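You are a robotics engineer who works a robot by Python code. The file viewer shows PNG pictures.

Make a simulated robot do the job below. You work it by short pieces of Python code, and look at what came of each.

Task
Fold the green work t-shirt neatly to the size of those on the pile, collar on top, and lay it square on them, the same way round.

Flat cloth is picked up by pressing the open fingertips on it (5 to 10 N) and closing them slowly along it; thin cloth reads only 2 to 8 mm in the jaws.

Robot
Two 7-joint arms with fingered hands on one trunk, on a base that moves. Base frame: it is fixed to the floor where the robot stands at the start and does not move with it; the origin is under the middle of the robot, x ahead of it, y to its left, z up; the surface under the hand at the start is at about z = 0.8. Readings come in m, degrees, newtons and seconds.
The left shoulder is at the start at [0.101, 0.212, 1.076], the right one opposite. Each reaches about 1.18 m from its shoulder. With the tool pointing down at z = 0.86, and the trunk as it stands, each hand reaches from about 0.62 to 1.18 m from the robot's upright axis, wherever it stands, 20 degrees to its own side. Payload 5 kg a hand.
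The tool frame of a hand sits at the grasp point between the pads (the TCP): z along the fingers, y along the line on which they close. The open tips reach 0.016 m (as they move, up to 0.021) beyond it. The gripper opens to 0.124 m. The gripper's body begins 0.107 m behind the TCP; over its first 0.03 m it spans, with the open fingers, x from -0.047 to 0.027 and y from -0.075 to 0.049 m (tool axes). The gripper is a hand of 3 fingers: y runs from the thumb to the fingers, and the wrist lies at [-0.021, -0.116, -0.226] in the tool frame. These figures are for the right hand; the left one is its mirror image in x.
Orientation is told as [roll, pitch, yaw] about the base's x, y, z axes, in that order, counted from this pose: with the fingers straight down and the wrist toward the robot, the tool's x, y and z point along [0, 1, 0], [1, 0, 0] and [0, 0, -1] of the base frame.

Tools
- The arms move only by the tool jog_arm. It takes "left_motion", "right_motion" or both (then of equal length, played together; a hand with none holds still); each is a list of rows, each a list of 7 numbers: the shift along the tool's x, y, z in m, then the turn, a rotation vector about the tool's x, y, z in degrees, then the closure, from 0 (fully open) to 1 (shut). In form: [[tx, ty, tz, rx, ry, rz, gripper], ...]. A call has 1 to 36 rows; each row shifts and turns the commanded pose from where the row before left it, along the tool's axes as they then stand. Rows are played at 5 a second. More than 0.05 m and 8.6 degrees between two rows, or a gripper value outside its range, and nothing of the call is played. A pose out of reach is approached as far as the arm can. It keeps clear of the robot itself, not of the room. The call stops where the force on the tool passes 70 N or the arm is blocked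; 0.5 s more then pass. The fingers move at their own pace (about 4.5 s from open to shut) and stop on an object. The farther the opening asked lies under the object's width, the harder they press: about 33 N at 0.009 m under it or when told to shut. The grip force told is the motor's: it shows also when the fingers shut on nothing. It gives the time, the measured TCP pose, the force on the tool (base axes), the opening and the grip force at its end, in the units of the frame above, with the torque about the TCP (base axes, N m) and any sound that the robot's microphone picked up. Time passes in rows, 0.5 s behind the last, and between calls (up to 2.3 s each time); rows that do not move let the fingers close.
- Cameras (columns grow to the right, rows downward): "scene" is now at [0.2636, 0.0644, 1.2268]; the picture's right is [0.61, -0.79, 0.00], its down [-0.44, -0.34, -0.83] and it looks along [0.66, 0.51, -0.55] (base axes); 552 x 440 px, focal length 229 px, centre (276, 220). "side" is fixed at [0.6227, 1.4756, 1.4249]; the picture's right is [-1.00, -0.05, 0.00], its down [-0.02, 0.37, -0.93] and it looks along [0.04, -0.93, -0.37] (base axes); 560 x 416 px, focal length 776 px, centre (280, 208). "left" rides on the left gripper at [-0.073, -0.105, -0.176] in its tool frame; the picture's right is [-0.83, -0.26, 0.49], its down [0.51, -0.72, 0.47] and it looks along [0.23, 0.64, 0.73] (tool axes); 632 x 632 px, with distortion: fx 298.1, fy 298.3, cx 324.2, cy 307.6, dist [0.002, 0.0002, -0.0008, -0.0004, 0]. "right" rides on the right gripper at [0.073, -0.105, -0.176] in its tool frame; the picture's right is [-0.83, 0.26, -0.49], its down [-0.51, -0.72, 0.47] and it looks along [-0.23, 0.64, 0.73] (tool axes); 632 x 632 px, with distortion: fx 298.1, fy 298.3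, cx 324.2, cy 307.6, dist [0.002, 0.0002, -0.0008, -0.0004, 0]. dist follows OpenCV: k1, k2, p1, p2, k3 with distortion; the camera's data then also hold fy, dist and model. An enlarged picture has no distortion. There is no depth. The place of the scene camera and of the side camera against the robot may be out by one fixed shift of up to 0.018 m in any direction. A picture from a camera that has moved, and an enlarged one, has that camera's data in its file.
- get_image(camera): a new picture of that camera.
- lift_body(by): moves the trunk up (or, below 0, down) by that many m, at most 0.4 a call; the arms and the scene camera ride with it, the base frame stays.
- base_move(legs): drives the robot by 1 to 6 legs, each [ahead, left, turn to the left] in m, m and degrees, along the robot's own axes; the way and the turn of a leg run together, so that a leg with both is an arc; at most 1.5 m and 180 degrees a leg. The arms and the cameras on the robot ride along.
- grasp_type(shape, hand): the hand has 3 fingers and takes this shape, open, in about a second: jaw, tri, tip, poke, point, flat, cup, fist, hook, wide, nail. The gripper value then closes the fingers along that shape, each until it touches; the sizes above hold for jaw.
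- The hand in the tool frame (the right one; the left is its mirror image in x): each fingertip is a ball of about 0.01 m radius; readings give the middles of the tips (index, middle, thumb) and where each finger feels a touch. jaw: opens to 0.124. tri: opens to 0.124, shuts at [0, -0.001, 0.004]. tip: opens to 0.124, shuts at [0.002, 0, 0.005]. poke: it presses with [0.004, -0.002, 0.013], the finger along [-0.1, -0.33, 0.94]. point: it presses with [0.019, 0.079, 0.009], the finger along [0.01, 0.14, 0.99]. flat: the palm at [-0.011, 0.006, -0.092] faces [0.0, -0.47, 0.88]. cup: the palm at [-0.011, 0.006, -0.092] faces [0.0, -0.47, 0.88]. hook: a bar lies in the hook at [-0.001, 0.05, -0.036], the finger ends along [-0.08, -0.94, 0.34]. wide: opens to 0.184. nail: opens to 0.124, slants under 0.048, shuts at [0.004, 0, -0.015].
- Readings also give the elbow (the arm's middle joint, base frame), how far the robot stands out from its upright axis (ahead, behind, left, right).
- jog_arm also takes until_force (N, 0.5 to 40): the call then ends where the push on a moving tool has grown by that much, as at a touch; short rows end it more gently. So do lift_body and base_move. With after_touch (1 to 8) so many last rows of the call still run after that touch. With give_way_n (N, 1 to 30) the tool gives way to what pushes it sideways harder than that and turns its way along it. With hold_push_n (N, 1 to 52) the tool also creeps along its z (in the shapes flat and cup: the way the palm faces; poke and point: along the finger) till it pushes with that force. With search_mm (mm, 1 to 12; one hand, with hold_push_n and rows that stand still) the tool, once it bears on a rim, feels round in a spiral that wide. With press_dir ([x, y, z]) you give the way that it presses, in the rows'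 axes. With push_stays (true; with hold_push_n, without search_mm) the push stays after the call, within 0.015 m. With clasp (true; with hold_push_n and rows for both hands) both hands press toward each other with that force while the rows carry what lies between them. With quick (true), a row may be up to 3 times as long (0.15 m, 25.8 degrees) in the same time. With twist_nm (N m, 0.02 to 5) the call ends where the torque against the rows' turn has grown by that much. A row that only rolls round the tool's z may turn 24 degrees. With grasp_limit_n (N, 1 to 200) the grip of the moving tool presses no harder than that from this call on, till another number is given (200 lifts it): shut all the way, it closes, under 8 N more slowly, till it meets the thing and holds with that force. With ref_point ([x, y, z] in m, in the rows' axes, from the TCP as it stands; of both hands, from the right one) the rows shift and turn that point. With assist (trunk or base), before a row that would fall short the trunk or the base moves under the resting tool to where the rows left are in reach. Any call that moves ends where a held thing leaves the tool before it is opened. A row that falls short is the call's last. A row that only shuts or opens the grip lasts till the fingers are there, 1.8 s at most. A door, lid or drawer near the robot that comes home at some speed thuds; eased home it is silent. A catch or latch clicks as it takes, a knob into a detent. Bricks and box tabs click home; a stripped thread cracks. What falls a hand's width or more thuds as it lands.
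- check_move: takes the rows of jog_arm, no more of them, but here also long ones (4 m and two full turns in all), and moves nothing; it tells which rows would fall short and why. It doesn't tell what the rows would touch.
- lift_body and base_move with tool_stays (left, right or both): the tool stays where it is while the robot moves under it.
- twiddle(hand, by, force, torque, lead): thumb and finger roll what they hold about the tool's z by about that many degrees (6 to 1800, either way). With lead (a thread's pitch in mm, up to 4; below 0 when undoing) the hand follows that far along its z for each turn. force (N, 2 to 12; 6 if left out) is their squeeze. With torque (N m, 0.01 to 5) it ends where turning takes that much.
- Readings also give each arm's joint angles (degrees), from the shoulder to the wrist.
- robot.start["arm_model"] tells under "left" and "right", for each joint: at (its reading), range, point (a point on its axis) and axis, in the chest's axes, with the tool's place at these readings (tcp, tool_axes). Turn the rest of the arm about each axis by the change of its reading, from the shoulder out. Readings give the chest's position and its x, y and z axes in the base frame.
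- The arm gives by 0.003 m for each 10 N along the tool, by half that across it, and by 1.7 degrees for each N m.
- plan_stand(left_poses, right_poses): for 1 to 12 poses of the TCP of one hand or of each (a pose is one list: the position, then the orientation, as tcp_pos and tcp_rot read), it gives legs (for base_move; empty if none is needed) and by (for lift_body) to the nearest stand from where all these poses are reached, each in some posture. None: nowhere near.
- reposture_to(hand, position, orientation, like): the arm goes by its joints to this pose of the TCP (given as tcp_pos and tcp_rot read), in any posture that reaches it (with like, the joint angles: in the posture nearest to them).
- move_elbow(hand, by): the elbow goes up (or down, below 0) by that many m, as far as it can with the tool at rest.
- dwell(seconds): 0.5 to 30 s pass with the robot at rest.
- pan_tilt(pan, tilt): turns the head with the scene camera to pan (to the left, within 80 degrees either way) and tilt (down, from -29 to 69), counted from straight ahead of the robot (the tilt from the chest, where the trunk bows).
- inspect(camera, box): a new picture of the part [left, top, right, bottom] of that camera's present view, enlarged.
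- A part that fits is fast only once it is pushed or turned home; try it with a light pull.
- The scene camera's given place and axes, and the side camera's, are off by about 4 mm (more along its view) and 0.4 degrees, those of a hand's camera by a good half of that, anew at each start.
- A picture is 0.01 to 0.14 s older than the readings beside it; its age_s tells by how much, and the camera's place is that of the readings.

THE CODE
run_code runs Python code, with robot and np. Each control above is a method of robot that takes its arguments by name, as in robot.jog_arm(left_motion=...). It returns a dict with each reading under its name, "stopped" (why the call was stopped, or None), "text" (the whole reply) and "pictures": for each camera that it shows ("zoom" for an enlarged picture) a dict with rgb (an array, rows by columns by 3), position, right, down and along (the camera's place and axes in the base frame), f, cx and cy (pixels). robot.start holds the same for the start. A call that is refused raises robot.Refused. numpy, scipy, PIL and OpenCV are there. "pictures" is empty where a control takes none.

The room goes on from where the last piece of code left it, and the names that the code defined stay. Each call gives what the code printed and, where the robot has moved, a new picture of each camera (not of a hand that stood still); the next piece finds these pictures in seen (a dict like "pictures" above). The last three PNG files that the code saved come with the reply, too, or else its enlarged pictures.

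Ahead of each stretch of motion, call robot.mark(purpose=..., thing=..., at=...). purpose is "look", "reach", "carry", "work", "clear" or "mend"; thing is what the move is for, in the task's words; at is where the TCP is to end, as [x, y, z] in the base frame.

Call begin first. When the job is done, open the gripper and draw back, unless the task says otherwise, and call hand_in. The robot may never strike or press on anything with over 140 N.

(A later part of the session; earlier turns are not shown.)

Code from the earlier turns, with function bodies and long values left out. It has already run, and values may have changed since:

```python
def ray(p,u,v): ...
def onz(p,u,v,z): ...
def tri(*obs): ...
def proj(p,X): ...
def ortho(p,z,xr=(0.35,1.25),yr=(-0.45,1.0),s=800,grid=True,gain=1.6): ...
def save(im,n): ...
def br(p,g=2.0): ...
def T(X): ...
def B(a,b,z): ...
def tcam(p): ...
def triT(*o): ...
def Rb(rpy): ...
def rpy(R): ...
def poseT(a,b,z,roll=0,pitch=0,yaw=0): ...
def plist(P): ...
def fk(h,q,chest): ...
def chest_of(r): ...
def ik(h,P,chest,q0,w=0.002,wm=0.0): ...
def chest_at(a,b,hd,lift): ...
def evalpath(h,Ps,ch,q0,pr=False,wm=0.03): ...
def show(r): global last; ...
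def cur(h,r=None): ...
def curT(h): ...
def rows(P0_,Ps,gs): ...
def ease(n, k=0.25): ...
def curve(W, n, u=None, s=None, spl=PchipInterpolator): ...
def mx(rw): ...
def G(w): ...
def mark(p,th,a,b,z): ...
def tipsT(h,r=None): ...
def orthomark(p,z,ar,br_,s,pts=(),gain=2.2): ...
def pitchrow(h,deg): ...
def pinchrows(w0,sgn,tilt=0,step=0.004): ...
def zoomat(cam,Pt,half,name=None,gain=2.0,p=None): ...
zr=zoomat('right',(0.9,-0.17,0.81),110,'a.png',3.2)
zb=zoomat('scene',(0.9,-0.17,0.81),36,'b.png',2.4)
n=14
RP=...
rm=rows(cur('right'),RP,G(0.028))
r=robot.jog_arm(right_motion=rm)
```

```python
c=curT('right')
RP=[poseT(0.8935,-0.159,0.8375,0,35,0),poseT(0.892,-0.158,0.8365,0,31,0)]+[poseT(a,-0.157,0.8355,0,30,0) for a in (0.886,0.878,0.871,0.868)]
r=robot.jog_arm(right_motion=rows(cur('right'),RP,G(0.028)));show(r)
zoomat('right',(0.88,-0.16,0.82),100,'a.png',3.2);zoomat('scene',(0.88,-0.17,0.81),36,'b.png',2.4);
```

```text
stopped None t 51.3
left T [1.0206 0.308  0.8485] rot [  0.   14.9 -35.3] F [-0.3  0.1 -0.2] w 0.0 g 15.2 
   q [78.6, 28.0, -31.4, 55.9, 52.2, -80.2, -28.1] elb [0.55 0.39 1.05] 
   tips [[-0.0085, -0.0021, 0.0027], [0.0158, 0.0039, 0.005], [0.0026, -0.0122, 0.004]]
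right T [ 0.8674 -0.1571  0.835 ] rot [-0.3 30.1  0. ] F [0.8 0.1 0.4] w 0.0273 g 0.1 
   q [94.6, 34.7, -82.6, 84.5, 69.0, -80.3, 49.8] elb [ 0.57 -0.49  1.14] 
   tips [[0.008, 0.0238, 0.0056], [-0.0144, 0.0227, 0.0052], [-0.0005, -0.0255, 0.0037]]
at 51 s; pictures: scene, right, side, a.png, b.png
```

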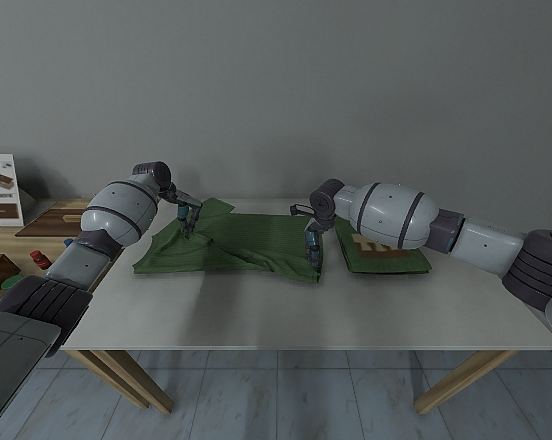

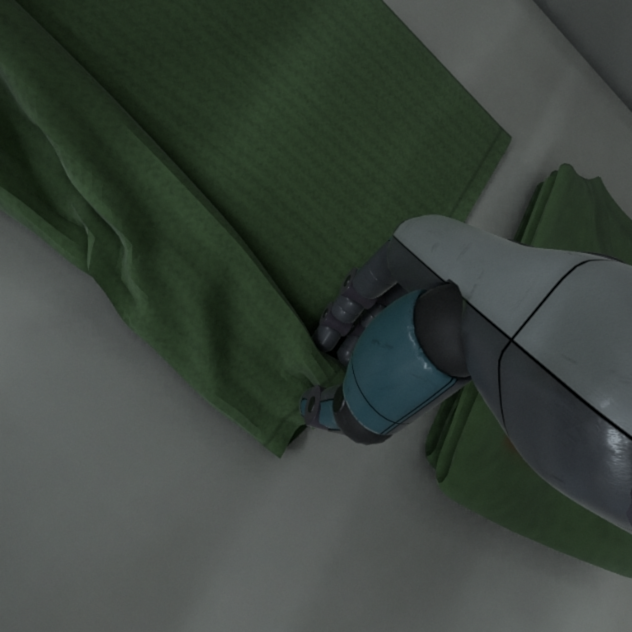

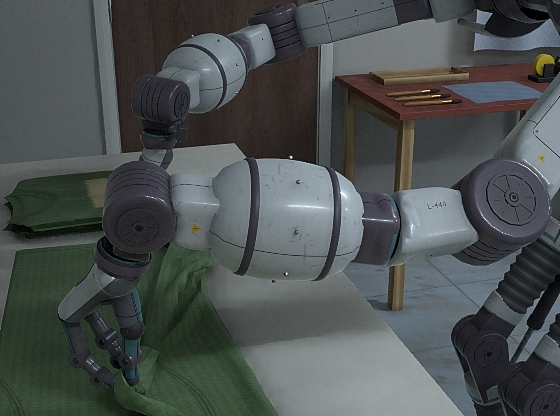

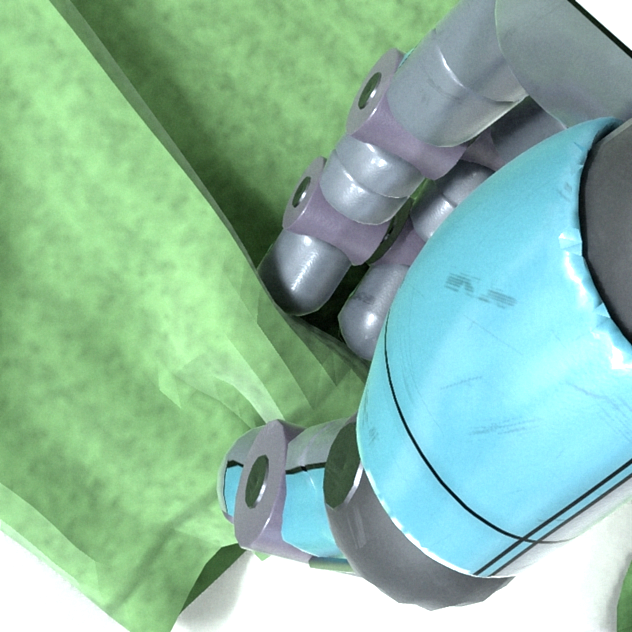

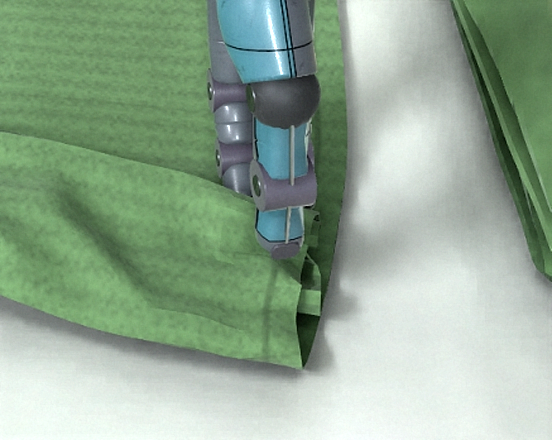

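```python
rm=[[0,0.002,0.001,0,0,0,G(0.02)],[0,0.002,0.001,0,0,0,G(0.012)],[0,0,0,0,0,0,1],[0,0,0,0,0,0,1]]
r=robot.jog_arm(right_motion=rm,grasp_limit_n=15);show(r)
zoomat('right',(0.87,-0.16,0.82),100,'a.png',3.2)
mark('mend','green work t-shirt: open the near fold again',0.66,0.3,0.83)
n=10
LP=curve([curT('left'),[0.97,0.303,0.905,0,12,-28],[0.88,0.298,0.945,0,8,-18]],n)
RP=curve([curT('right'),[0.858,-0.16,0.862,0,22,0],[0.83,-0.164,0.877,0,12,0]],n)
lm=rows(cur('left'),LP,1);rm=rows(cur('right'),RP,1);print(mx(lm),mx(rm))
r=robot.jog_arm(left_motion=lm,right_motion=rm);show(r)
zoomat('right',(0.83,-0.16,0.85),130,'b.png',3.2);zoomat('scene',(0.85,0.1,0.82),110,'c.png');
```

```text
stopped None t 52.9
left T [1.0206 0.308  0.8485] rot [  0.   14.9 -35.3] F [-0.3  0.  -0.2] w 0.0 g 14.8 
   q [78.6, 28.0, -31.4, 55.9, 52.2, -80.2, -28.1] elb [0.55 0.39 1.05] 
   tips [[-0.0085, -0.0021, 0.0027], [0.0158, 0.0039, 0.005], [0.0026, -0.0122, 0.004]]
right T [ 0.8705 -0.1569  0.8318] rot [-0.3 30.2 -0. ] F [0.6 0.1 0.2] w 0.0086 g 15.3 
   q [94.4, 34.4, -82.6, 83.7, 69.0, -80.1, 49.3] elb [ 0.57 -0.48  1.14] 
   tips [[0.0075, 0.0097, 0.0047], [-0.0163, 0.0114, 0.0025], [0.0005, -0.01, 0.0024]]
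(np.float64(0.024), np.float64(2.5)) (np.float64(0.01), np.float64(2.6))
stopped None t 55.6
left T [0.8801 0.2978 0.9448] rot [  0.4   7.9 -17.8] F [ 0.   0.  -0.1] w 0.0 g 14.8 
   q [61.7, 42.0, -22.1, 99.0, 49.8, -88.1, 6.7] elb [0.43 0.49 1.  ] 
   tips [[-0.0085, -0.0021, 0.0027], [0.0158, 0.0039, 0.005], [0.0026, -0.0122, 0.004]]
right T [ 0.8293 -0.1642  0.8772] rot [-0.1 12.2 -0.1] F [0. 0. 0.] w 0.0039 g 14.9 
   q [94.3, 44.7, -83.0, 106.7, 52.2, -75.9, 64.6] elb [ 0.52 -0.56  1.15] 
   tips [[0.0092, 0.0085, 0.0057], [-0.0145, 0.0104, 0.0042], [0.0005, -0.01, 0.0024]]
at 56 s; pictures: scene, right, left, side, a.png, b.png, c.png
```

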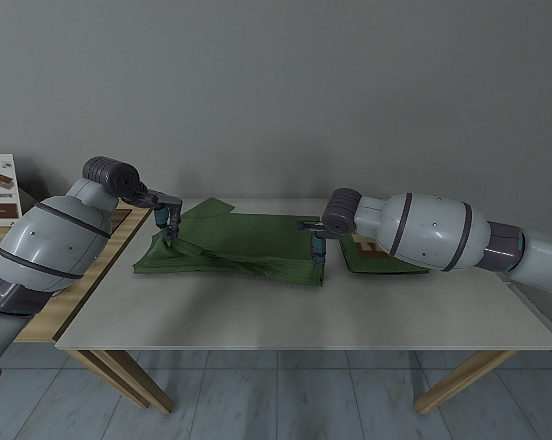

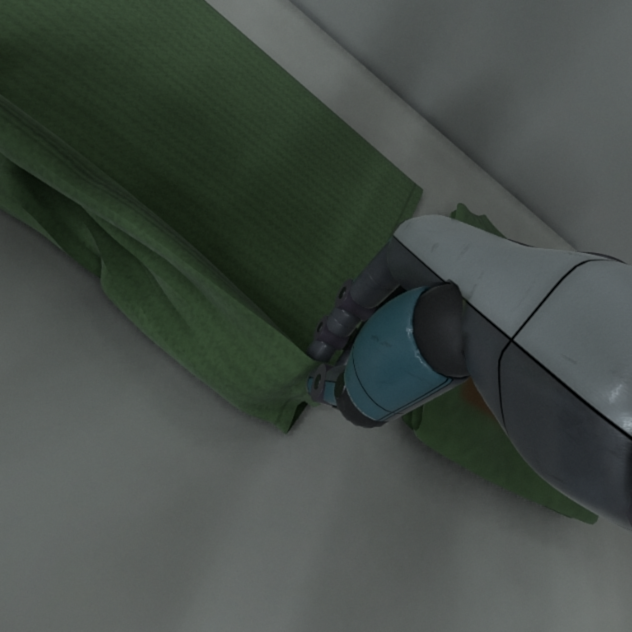

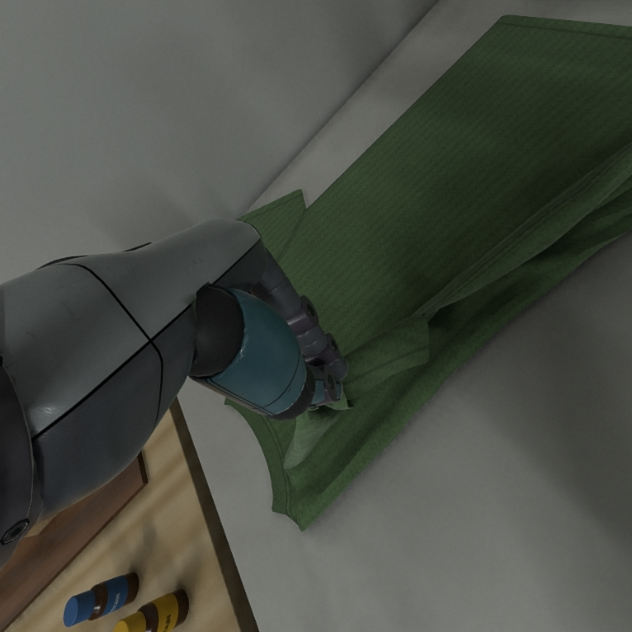

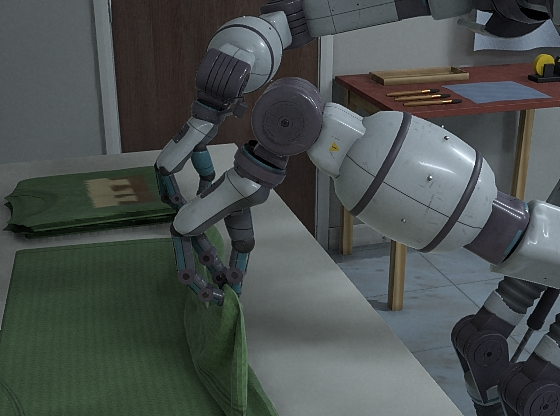

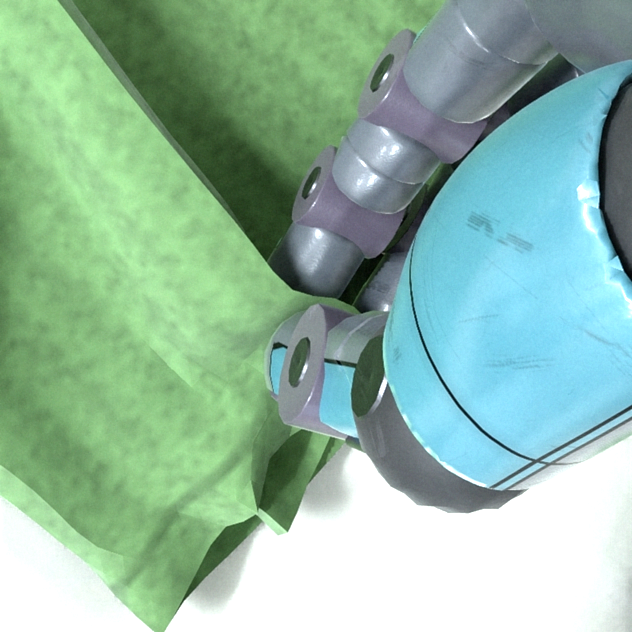

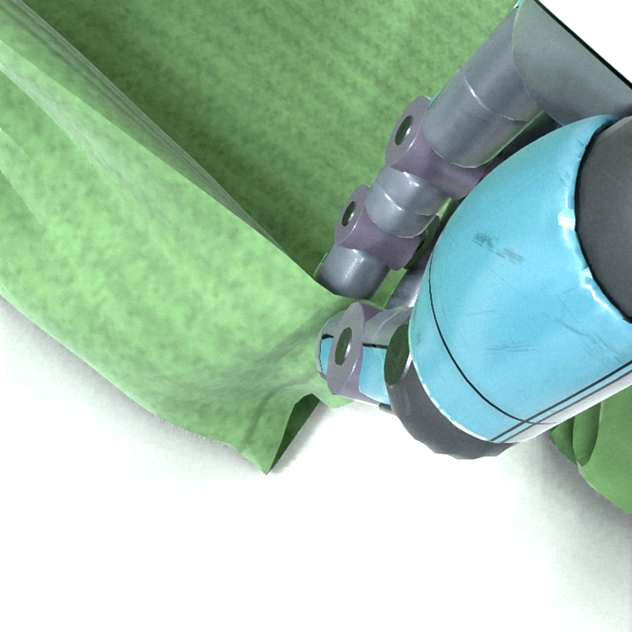

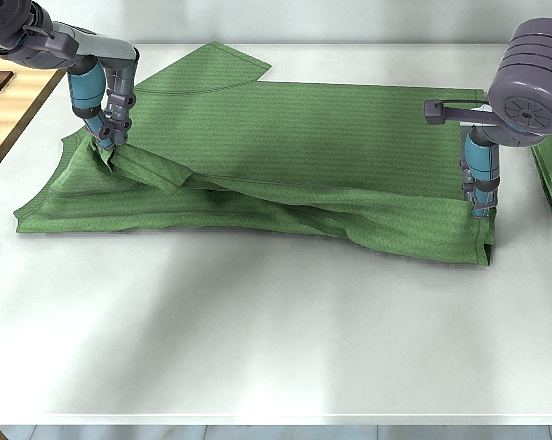

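```python
n=13
LP=curve([curT('left'),[0.79,0.296,0.94,0,3,-8],[0.715,0.296,0.89,0,-4,2],[0.672,0.296,0.838,0,-10,8]],n)
RP=curve([curT('right'),[0.78,-0.17,0.88,0,2,0],[0.728,-0.175,0.862,0,-10,0],[0.698,-0.179,0.835,0,-20,0]],n)
lm=rows(cur('left'),LP,1);rm=rows(cur('right'),RP,1);print(mx(lm),mx(rm))
print(robot.check_move(left_motion=lm,right_motion=rm)['text'][:200])
r=robot.jog_arm(left_motion=lm,right_motion=rm);show(r)
zs=zoomat('scene',(0.85,0.12,0.8),140)
save(orthomark(zs,0.803,(0.55,1.4),(-0.3,0.6),1100,gain=1.9),'a.png')
zoomat('left',(0.68,0.3,0.82),150,'b.png',3.2);zoomat('side',(0.69,0.28,0.82),90,'c.png',2.4);
```

```text
(np.float64(0.027), np.float64(3.4)) (np.float64(0.016), np.float64(3.5))
every row is in reach
left fingertips at the last pose, as now bent (base frame): [[0.535, 0.496, 0.836], [0.529, 0.52, 0.836], [0.522, 0.501, 0.833]]
right fingertips at the last pose, as now bent (b
stopped None t 59.2
left T [0.6718 0.295  0.8389] rot [-0.1 -9.8  8.2] F [-0.2 -0.6  0.3] w 0.0 g 14.7 
   q [13.1, 45.5, -5.3, 134.4, 13.8, -72.4, 43.4] elb [0.15 0.52 0.93] 
   tips [[-0.0085, -0.0021, 0.0027], [0.0158, 0.0039, 0.005], [0.0026, -0.0122, 0.004]]
right T [ 0.6985 -0.1782  0.8341] rot [  0.2 -20.3  -0.2] F [-0.2 -0.2  0.4] w 0.0035 g 15.8 
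   q [77.4, 56.5, -92.2, 133.7, -6.1, -77.1, 92.6] elb [ 0.41 -0.62  1.1 ] 
   tips [[0.0095, 0.0094, 0.0049], [-0.0144, 0.0092, 0.0044], [0.0005, -0.01, 0.0024]]
at 59 s; pictures: scene, right, left, side, a.png, b.png, c.png
```

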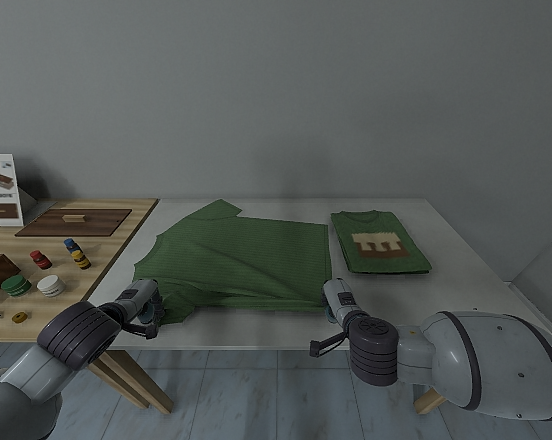

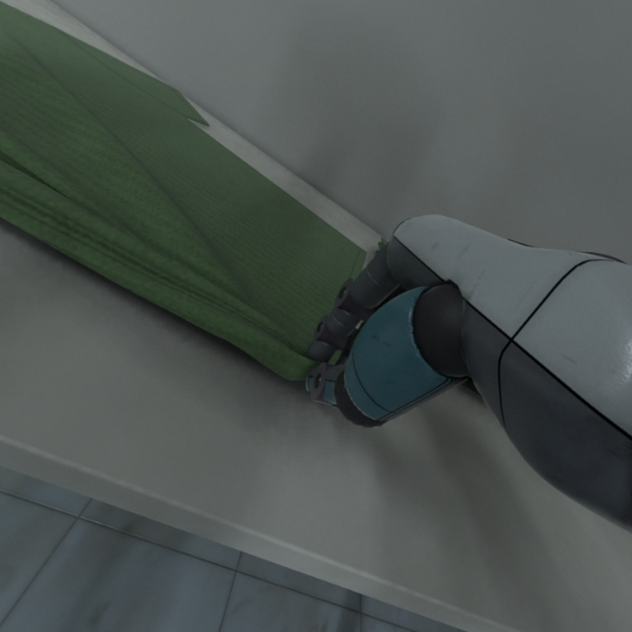

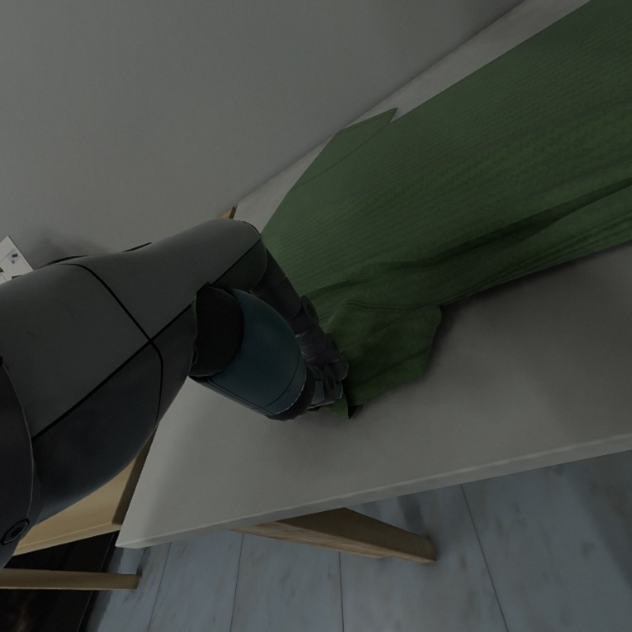

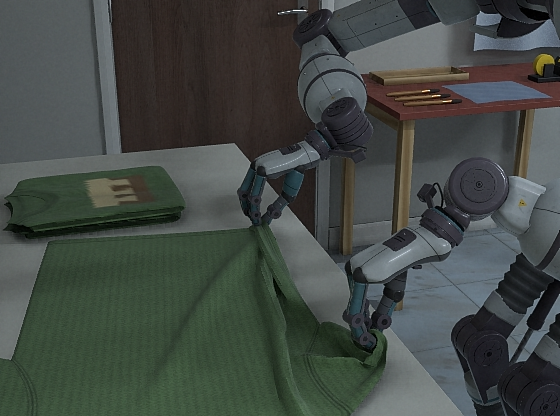

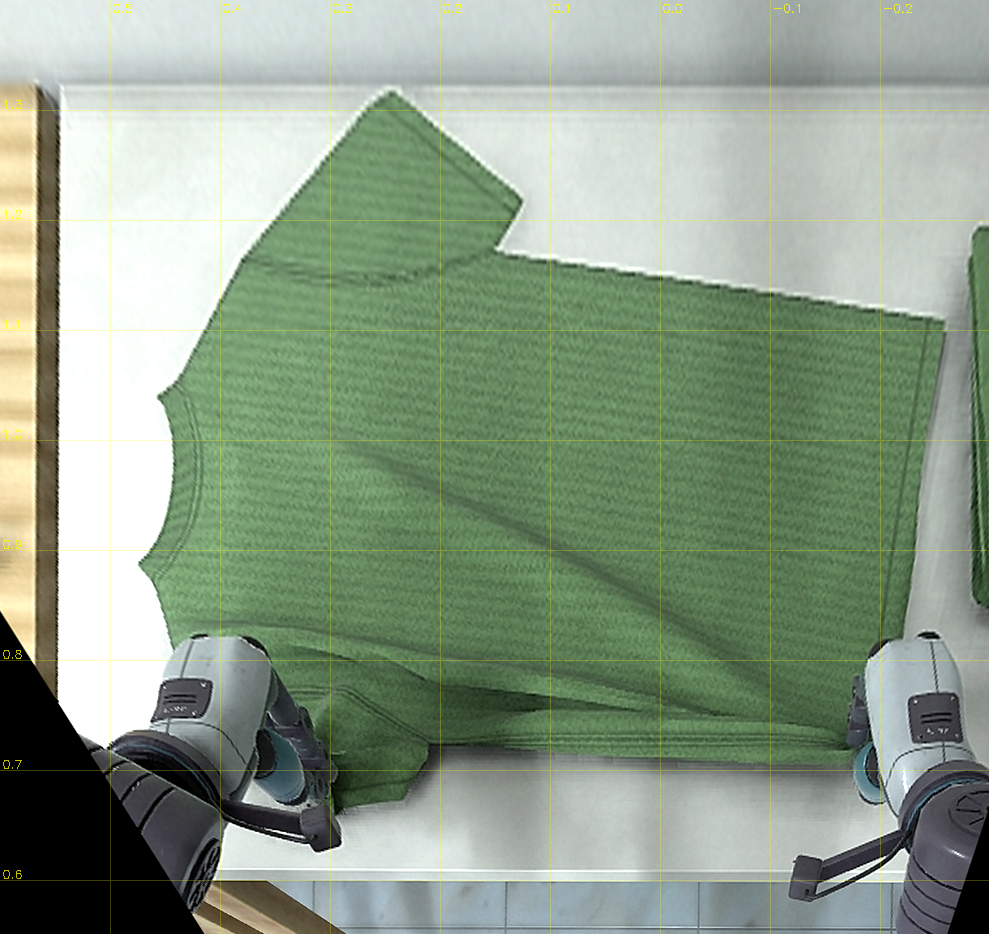

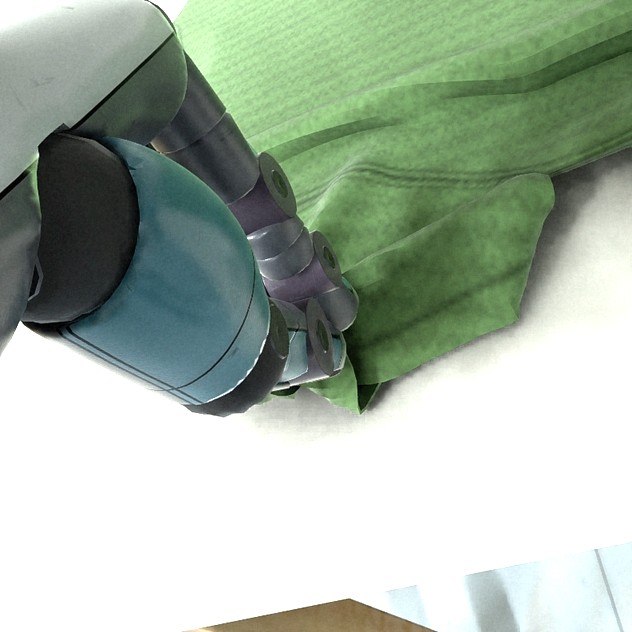

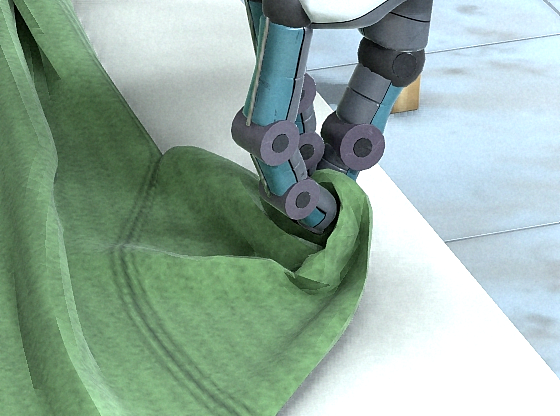

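```python
zoomat('right',(0.71,-0.16,0.82),110,'a.png',3.2);zoomat('side',(0.71,-0.17,0.82),46,'b.png',2.4);zoomat('scene',(0.73,-0.05,0.81),70,'c.png',2.4);
```

```text
at 59 s; pictures: a.png, b.png, c.png
```

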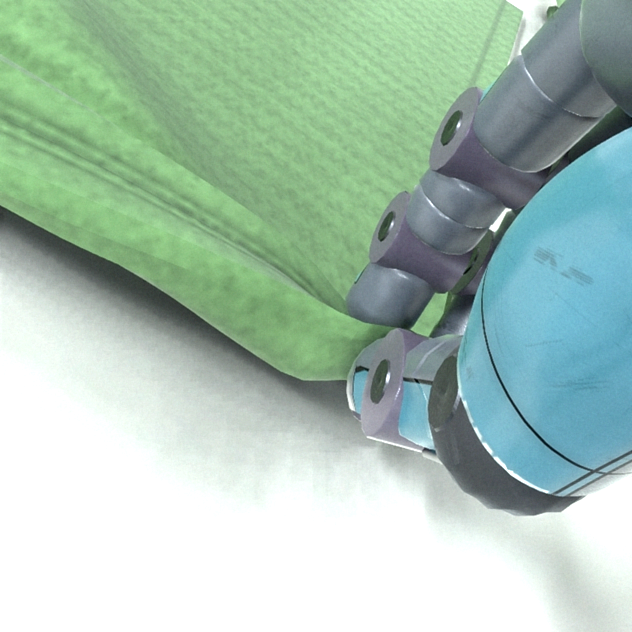

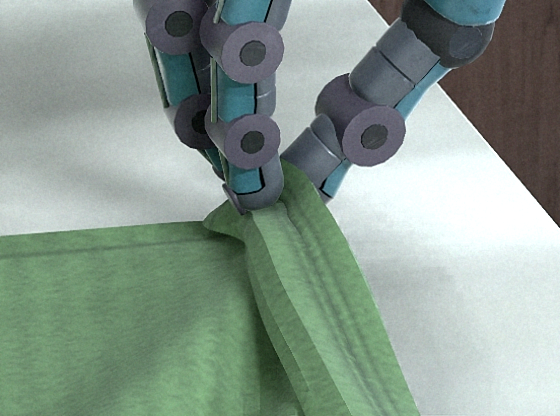

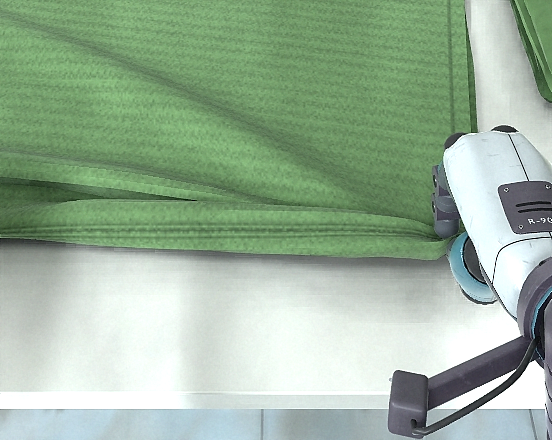

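```python
go=G(0.03)
LP=curve([curT('left'),[0.655,0.305,0.833,0,-6,8]],3)
lm=rows(cur('left'),LP,1)+[[0,0,0,0,0,0,go]]
LP2=curve([[0.655,0.305,0.833,0,-6,8],[0.652,0.31,0.86,0,-3,8],[0.645,0.315,0.89,0,0,8]],5)
lm+=rows(LP[-1],LP2,go)
r=robot.jog_arm(left_motion=lm);show(r)
za=zoomat('left',(0.66,0.3,0.81),130,'a.png',3.2);zb=zoomat('scene',(0.67,0.3,0.81),46,'b.png',2.4);zc=zoomat('side',(0.67,0.3,0.81),85,'c.png',2.4);
```

```text
stopped None t 62.4
left T [0.6448 0.3151 0.8908] rot [-0.3 -0.1  8.2] F [-0.2  0.1 -0.3] w 0.0285 g 0.0 
   q [16.8, 52.0, -0.1, 137.0, 30.8, -84.1, 43.2] elb [0.18 0.56 0.98] 
   tips [[-0.0085, 0.0251, 0.0043], [0.016, 0.0254, 0.0052], [-0.0002, -0.0259, 0.0044]]
right T [ 0.6982 -0.1782  0.8339] rot [  0.2 -20.2  -0.2] F [-0.5 -0.4  0.2] w 0.0035 g 14.6 
   q [77.3, 56.4, -92.2, 133.6, -6.0, -77.1, 92.6] elb [ 0.41 -0.62  1.1 ] 
   tips [[0.0095, 0.0094, 0.0049], [-0.0144, 0.0092, 0.0044], [0.0005, -0.01, 0.0024]]
at 62 s; pictures: scene, left, side, a.png, b.png, c.png
```

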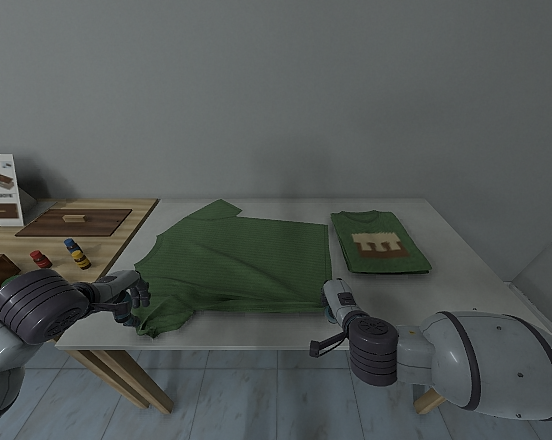

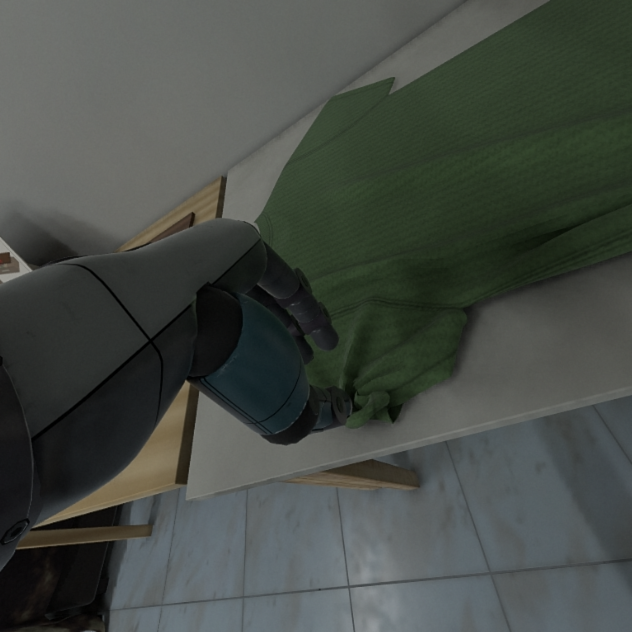

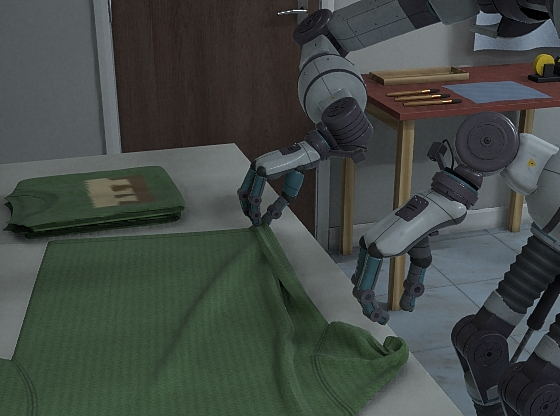

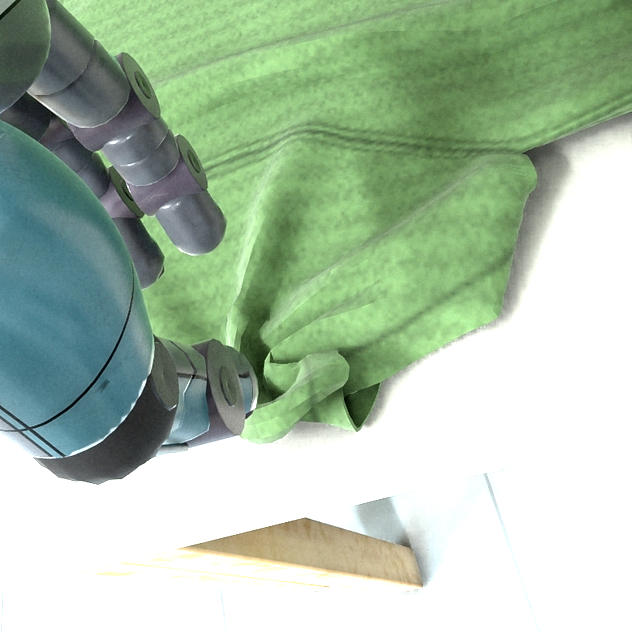

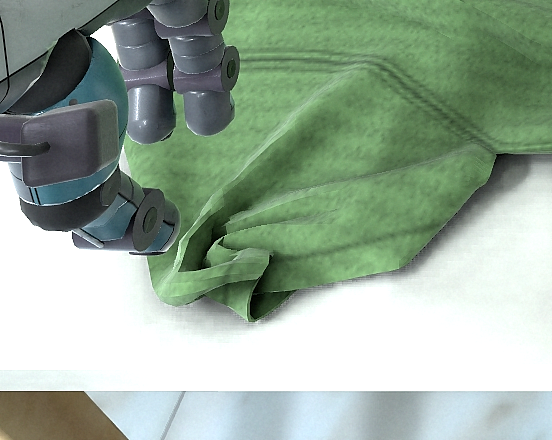

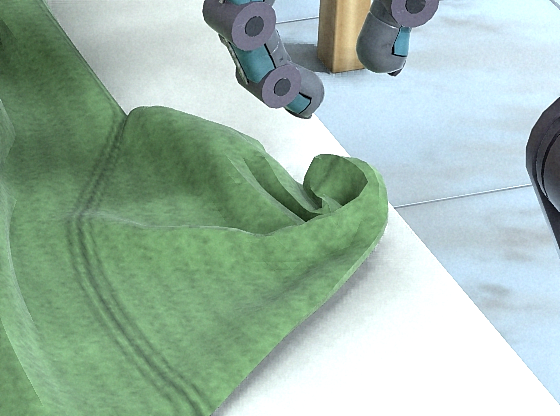

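```python
za=zoomat('left',(0.63,0.3,0.82),55,'a.png',3.0);zb=zoomat('scene',(0.635,0.3,0.82),22,'b.png',2.4);zc=zoomat('side',(0.635,0.3,0.82),46,'c.png',2.4);
```

```text
at 62 s; pictures: a.png, b.png, c.png
```

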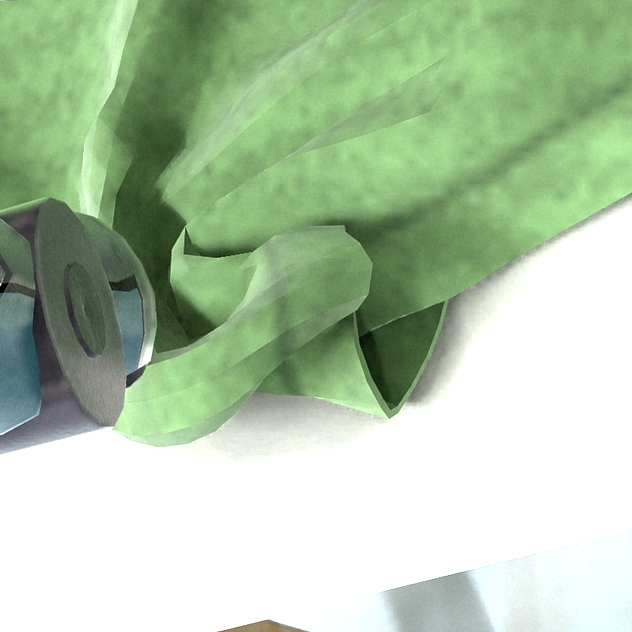

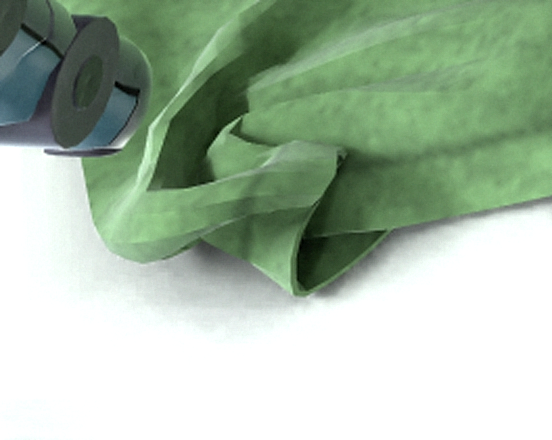

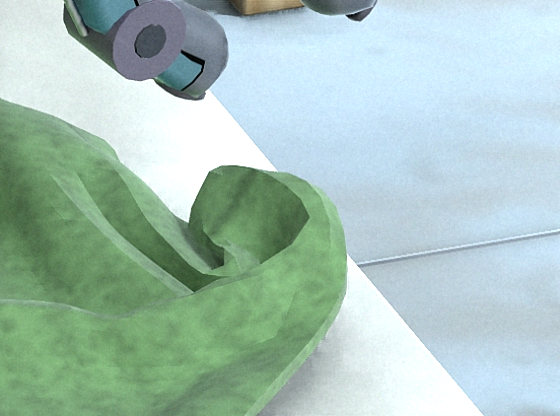

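```python
print('corner',triT((za,346,228),(zb,345,152)),triT((za,346,228),(zc,212,170)))
print('low tip',triT((za,391,417),(zb,298,295)))
print('spike',triT((za,186,228),(zb,240,117)))
print('left bend',triT((za,160,445),(zb,135,262)))
print('cuff end',triT((za,447,300),(zb,390,229)))
print(tipsT('left'))
```

```text
corner (array([0.6413, 0.288 , 0.831 ]), [0.0042, 0.0042]) (array([0.6441, 0.2891, 0.8245]), [0.0048, 0.0048])
low tip (array([0.6163, 0.2905, 0.8229]), [0.0038, 0.0038])
spike (array([0.6448, 0.3084, 0.8401]), [0.0037, 0.0037])
left bend (array([0.6161, 0.3178, 0.8399]), [0.0034, 0.0034])
cuff end (array([0.6321, 0.2799, 0.8161]), [0.0044, 0.0044])
[[0.67082165 0.31024433 0.88658838]
 [0.66762667 0.33453189 0.88556064]
 [0.61915966 0.31118481 0.88635591]]
at 62 s; pictures: none, as the robot has not moved
```

```python
mark('mend','green work t-shirt: take the near sleeve by its corner',0.63,0.288,0.838)
za0=za
LP=curve([curT('left'),[0.630,0.288,0.862,0,3,0]],5)
r=robot.jog_arm(left_motion=rows(cur('left'),LP,G(0.026)));show(r)
za=zoomat('left',(0.63,0.295,0.83),55,'a.png',3.0);zb=zoomat('scene',(0.635,0.3,0.83),22,'b.png',2.4);zc=zoomat('side',(0.635,0.3,0.83),46,'c.png',2.4);
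```

```text
stopped None t 63.8
left T [0.6298 0.2875 0.8608] rot [ 0.3  3.4 -0.3] F [-0.2 -0.   0.1] w 0.0277 g 0.1 
   q [17.0, 52.5, -4.6, 136.2, 33.5, -81.4, 37.6] elb [0.18 0.56 0.98] 
   tips [[-0.0093, 0.0227, 0.0049], [0.0156, 0.0227, 0.0049], [0.0005, -0.0243, 0.0029]]
right T [ 0.6984 -0.1784  0.8341] rot [  0.2 -20.2  -0.2] F [-0.5 -0.6  0.2] w 0.0035 g 14.7 
   q [77.4, 56.4, -92.2, 133.6, -6.0, -77.1, 92.6] elb [ 0.41 -0.62  1.1 ] 
   tips [[0.0095, 0.0094, 0.0049], [-0.0144, 0.0092, 0.0044], [0.0005, -0.01, 0.0024]]
at 64 s; pictures: scene, left, side, a.png, b.png, c.png
```

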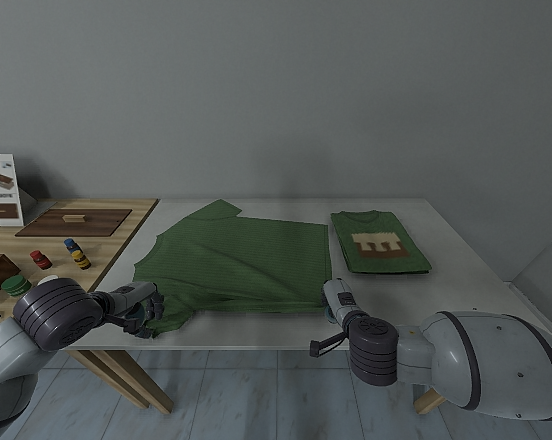

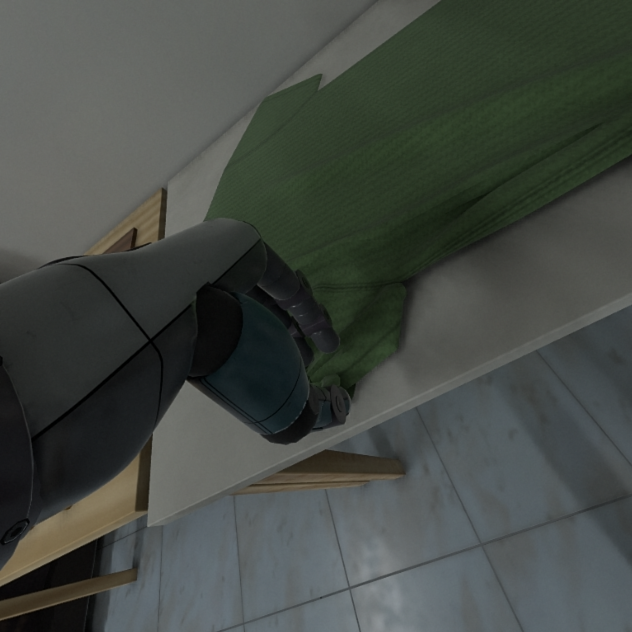

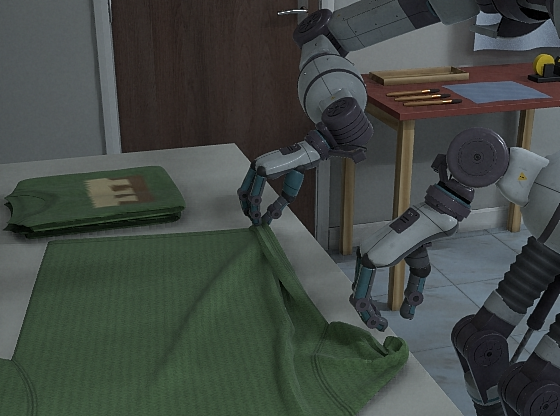

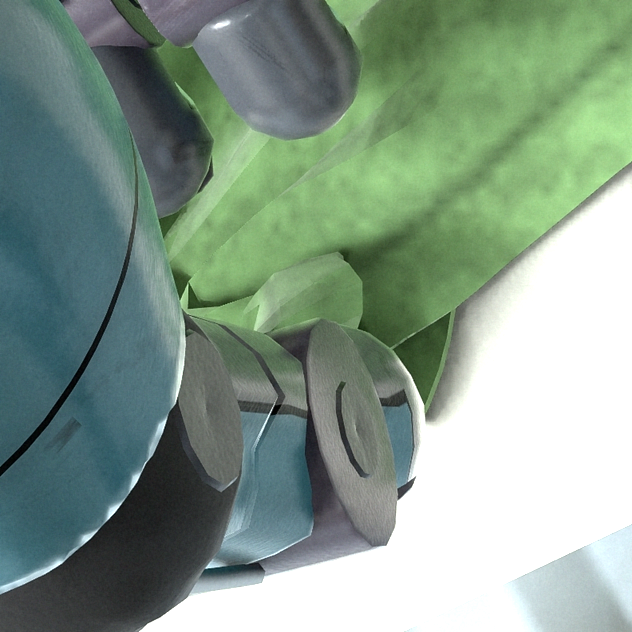

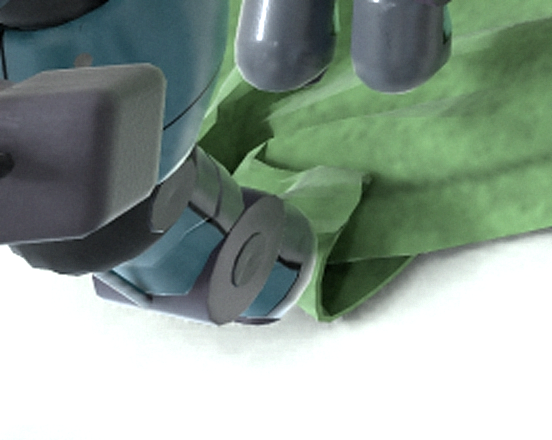

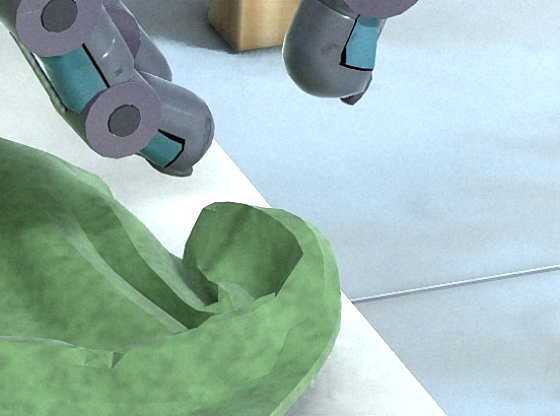

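```python
print('corner',triT((za0,346,228),(za,340,254)))
print('spike',triT((za0,186,228),(za,189,283)))
print('cuff end',triT((za0,447,300),(za,455,309)))
tp=tipsT('left');print(tp)
for t in tp: print(proj(zc,B(*t)).round(1),proj(zb,B(*t)).round(1),proj(za,B(*t)).round(1))
for z_ in (0.82,0.83,0.84):
    X=onz(za,340,254,z_);print(T(X).round(4),proj(zc,X).round(1),proj(zb,X).round(1))
```

```text
corner (array([0.6424, 0.2931, 0.8176]), [0.0001, 0.0001])
spike (array([0.6508, 0.3183, 0.8169]), [0.0001, 0.0001])
cuff end (array([0.6334, 0.2852, 0.8   ]), [0.0004, 0.0004])
[[0.65210409 0.27813983 0.85451383]
 [0.6522422  0.3030391  0.85464397]
 [0.60536037 0.28817411 0.8593489 ]]
[[182.4  85.8   1.1]] [[386.8  88.7   0.6]] [[2.86e+02 6.85e+01 2.00e-01]]
[[225.3 136.7   1.1]] [[267.7  88.1   0.6]] [[134.5 156.1   0.2]]
[[380.2  59.7   1.1]] [[230.8 305.6   0.6]] [[3.160e+02 4.227e+02 2.000e-01]]
[0.6413 0.2922 0.82  ] [[240.5 233.3   1.1]] [[352.  221.4   0.6]]
[0.6365 0.2886 0.83  ] [[254.9 186.7   1.1]] [[343.9 220.6   0.6]]
[0.6318 0.2851 0.84  ] [[269.2 140.2   1.1]] [[335.6 219.7   0.6]]
at 64 s; pictures: none, as the robot has not moved
```

```python
LP=curve([curT('left'),[0.631,0.290,0.824,12,0,0]],5)
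lm=rows(cur('left'),LP,G(0.026))+[[0,0.003,0,0,0,0,G(0.02)],[0,0.003,0,0,0,0,G(0.014)],[0,0.003,0,0,0,0,1],[0,0,0,0,0,0,1],[0,0,0,0,0,0,1]]
r=robot.jog_arm(left_motion=lm,grasp_limit_n=12);show(r)
LP=curve([curT('left'),[0.625,0.3,0.842,8,5,3],[0.595,0.318,0.845,4,10,8]],6)
r=robot.jog_arm(left_motion=rows(cur('left'),LP,1));show(r)
za=zoomat('left',(0.64,0.3,0.82),120,'a.png',3.0);zb=zoomat('scene',(0.65,0.3,0.82),46,'b.png',2.4);zc=zoomat('side',(0.65,0.3,0.82),85,'c.png',2.4);
```

```text
stopped None t 66.3
left T [0.6402 0.2901 0.8246] rot [11.7  0.  -0. ] F [-0.2 -0.   0.2] w 0.0 g 0.1 
   q [19.5, 49.9, -14.6, 135.1, 15.8, -83.6, 36.6] elb [0.19 0.54 0.96] 
   tips [[-0.0089, 0.0042, 0.0052], [0.0159, 0.0071, 0.0055], [0.0001, -0.01, 0.0035]]
right T [ 0.6984 -0.1783  0.834 ] rot [  0.2 -20.2  -0.2] F [-0.5 -0.4  0.1] w 0.0035 g 15.2 
   q [77.4, 56.4, -92.2, 133.6, -6.0, -77.1, 92.6] elb [ 0.41 -0.62  1.1 ] 
   tips [[0.0095, 0.0094, 0.0049], [-0.0144, 0.0092, 0.0044], [0.0005, -0.01, 0.0024]]
stopped None t 68.3
left T [0.5949 0.3177 0.8451] rot [4.  9.7 8.1] F [ 0.3 -0.  -0.2] w 0.0 g 11.8 
   q [14.4, 52.0, -2.6, 136.7, 31.7, -90.3, 41.6] elb [0.17 0.56 0.97] 
   tips [[-0.0082, 0.0041, 0.0052], [0.0159, 0.005, 0.0054], [0.002, -0.0085, 0.0043]]
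right T [ 0.6983 -0.1784  0.834 ] rot [  0.2 -20.2  -0.2] F [-0.4 -0.3 -0.1] w 0.0035 g 14.7 
   q [77.4, 56.4, -92.2, 133.6, -6.0, -77.1, 92.6] elb [ 0.41 -0.62  1.1 ] 
   tips [[0.0095, 0.0094, 0.0049], [-0.0144, 0.0092, 0.0044], [0.0005, -0.01, 0.0024]]
at 68 s; pictures: scene, left, side, a.png, b.png, c.png
```

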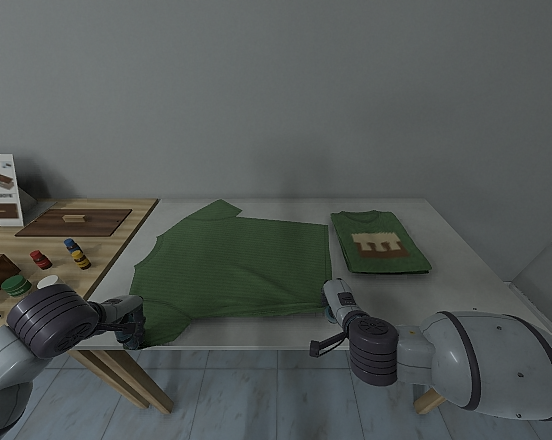

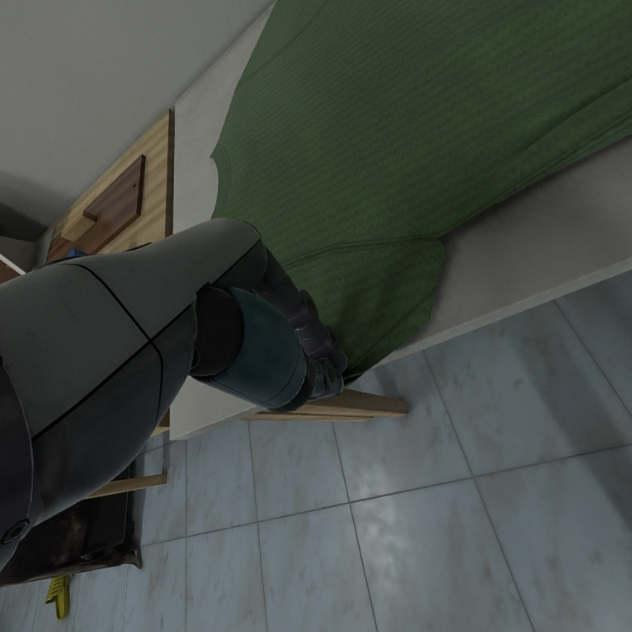

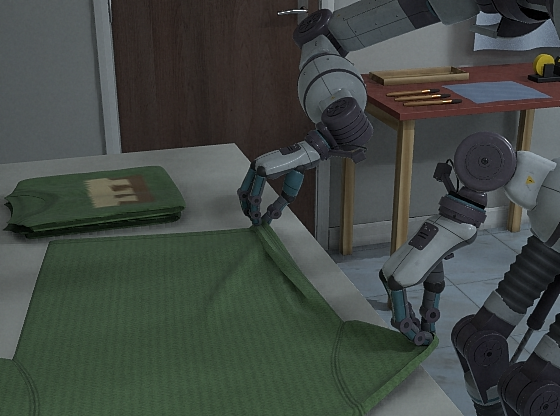

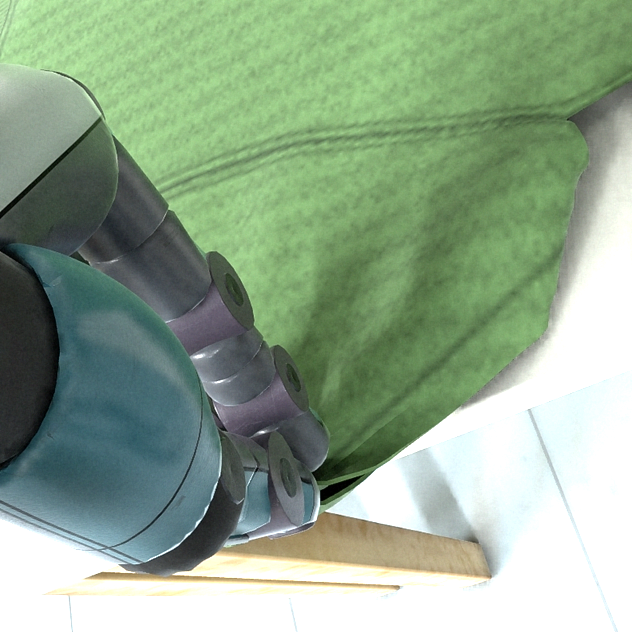

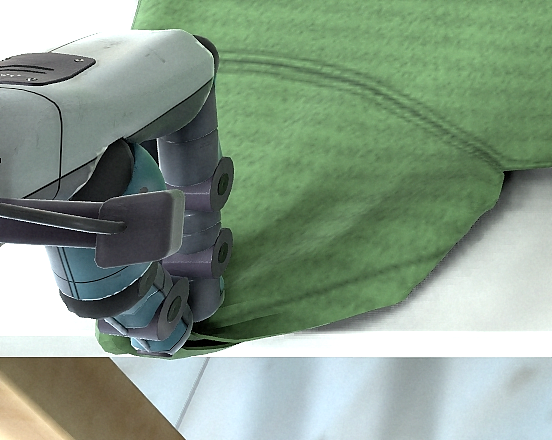

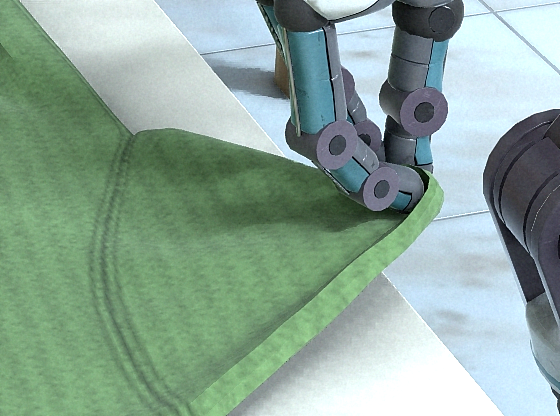

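```python
zs=zoomat('scene',(0.85,0.12,0.8),140)
save(orthomark(zs,0.803,(0.55,1.4),(-0.3,0.6),1100,gain=1.9),'a.png')
```

```text
at 68 s; pictures: a.png
```

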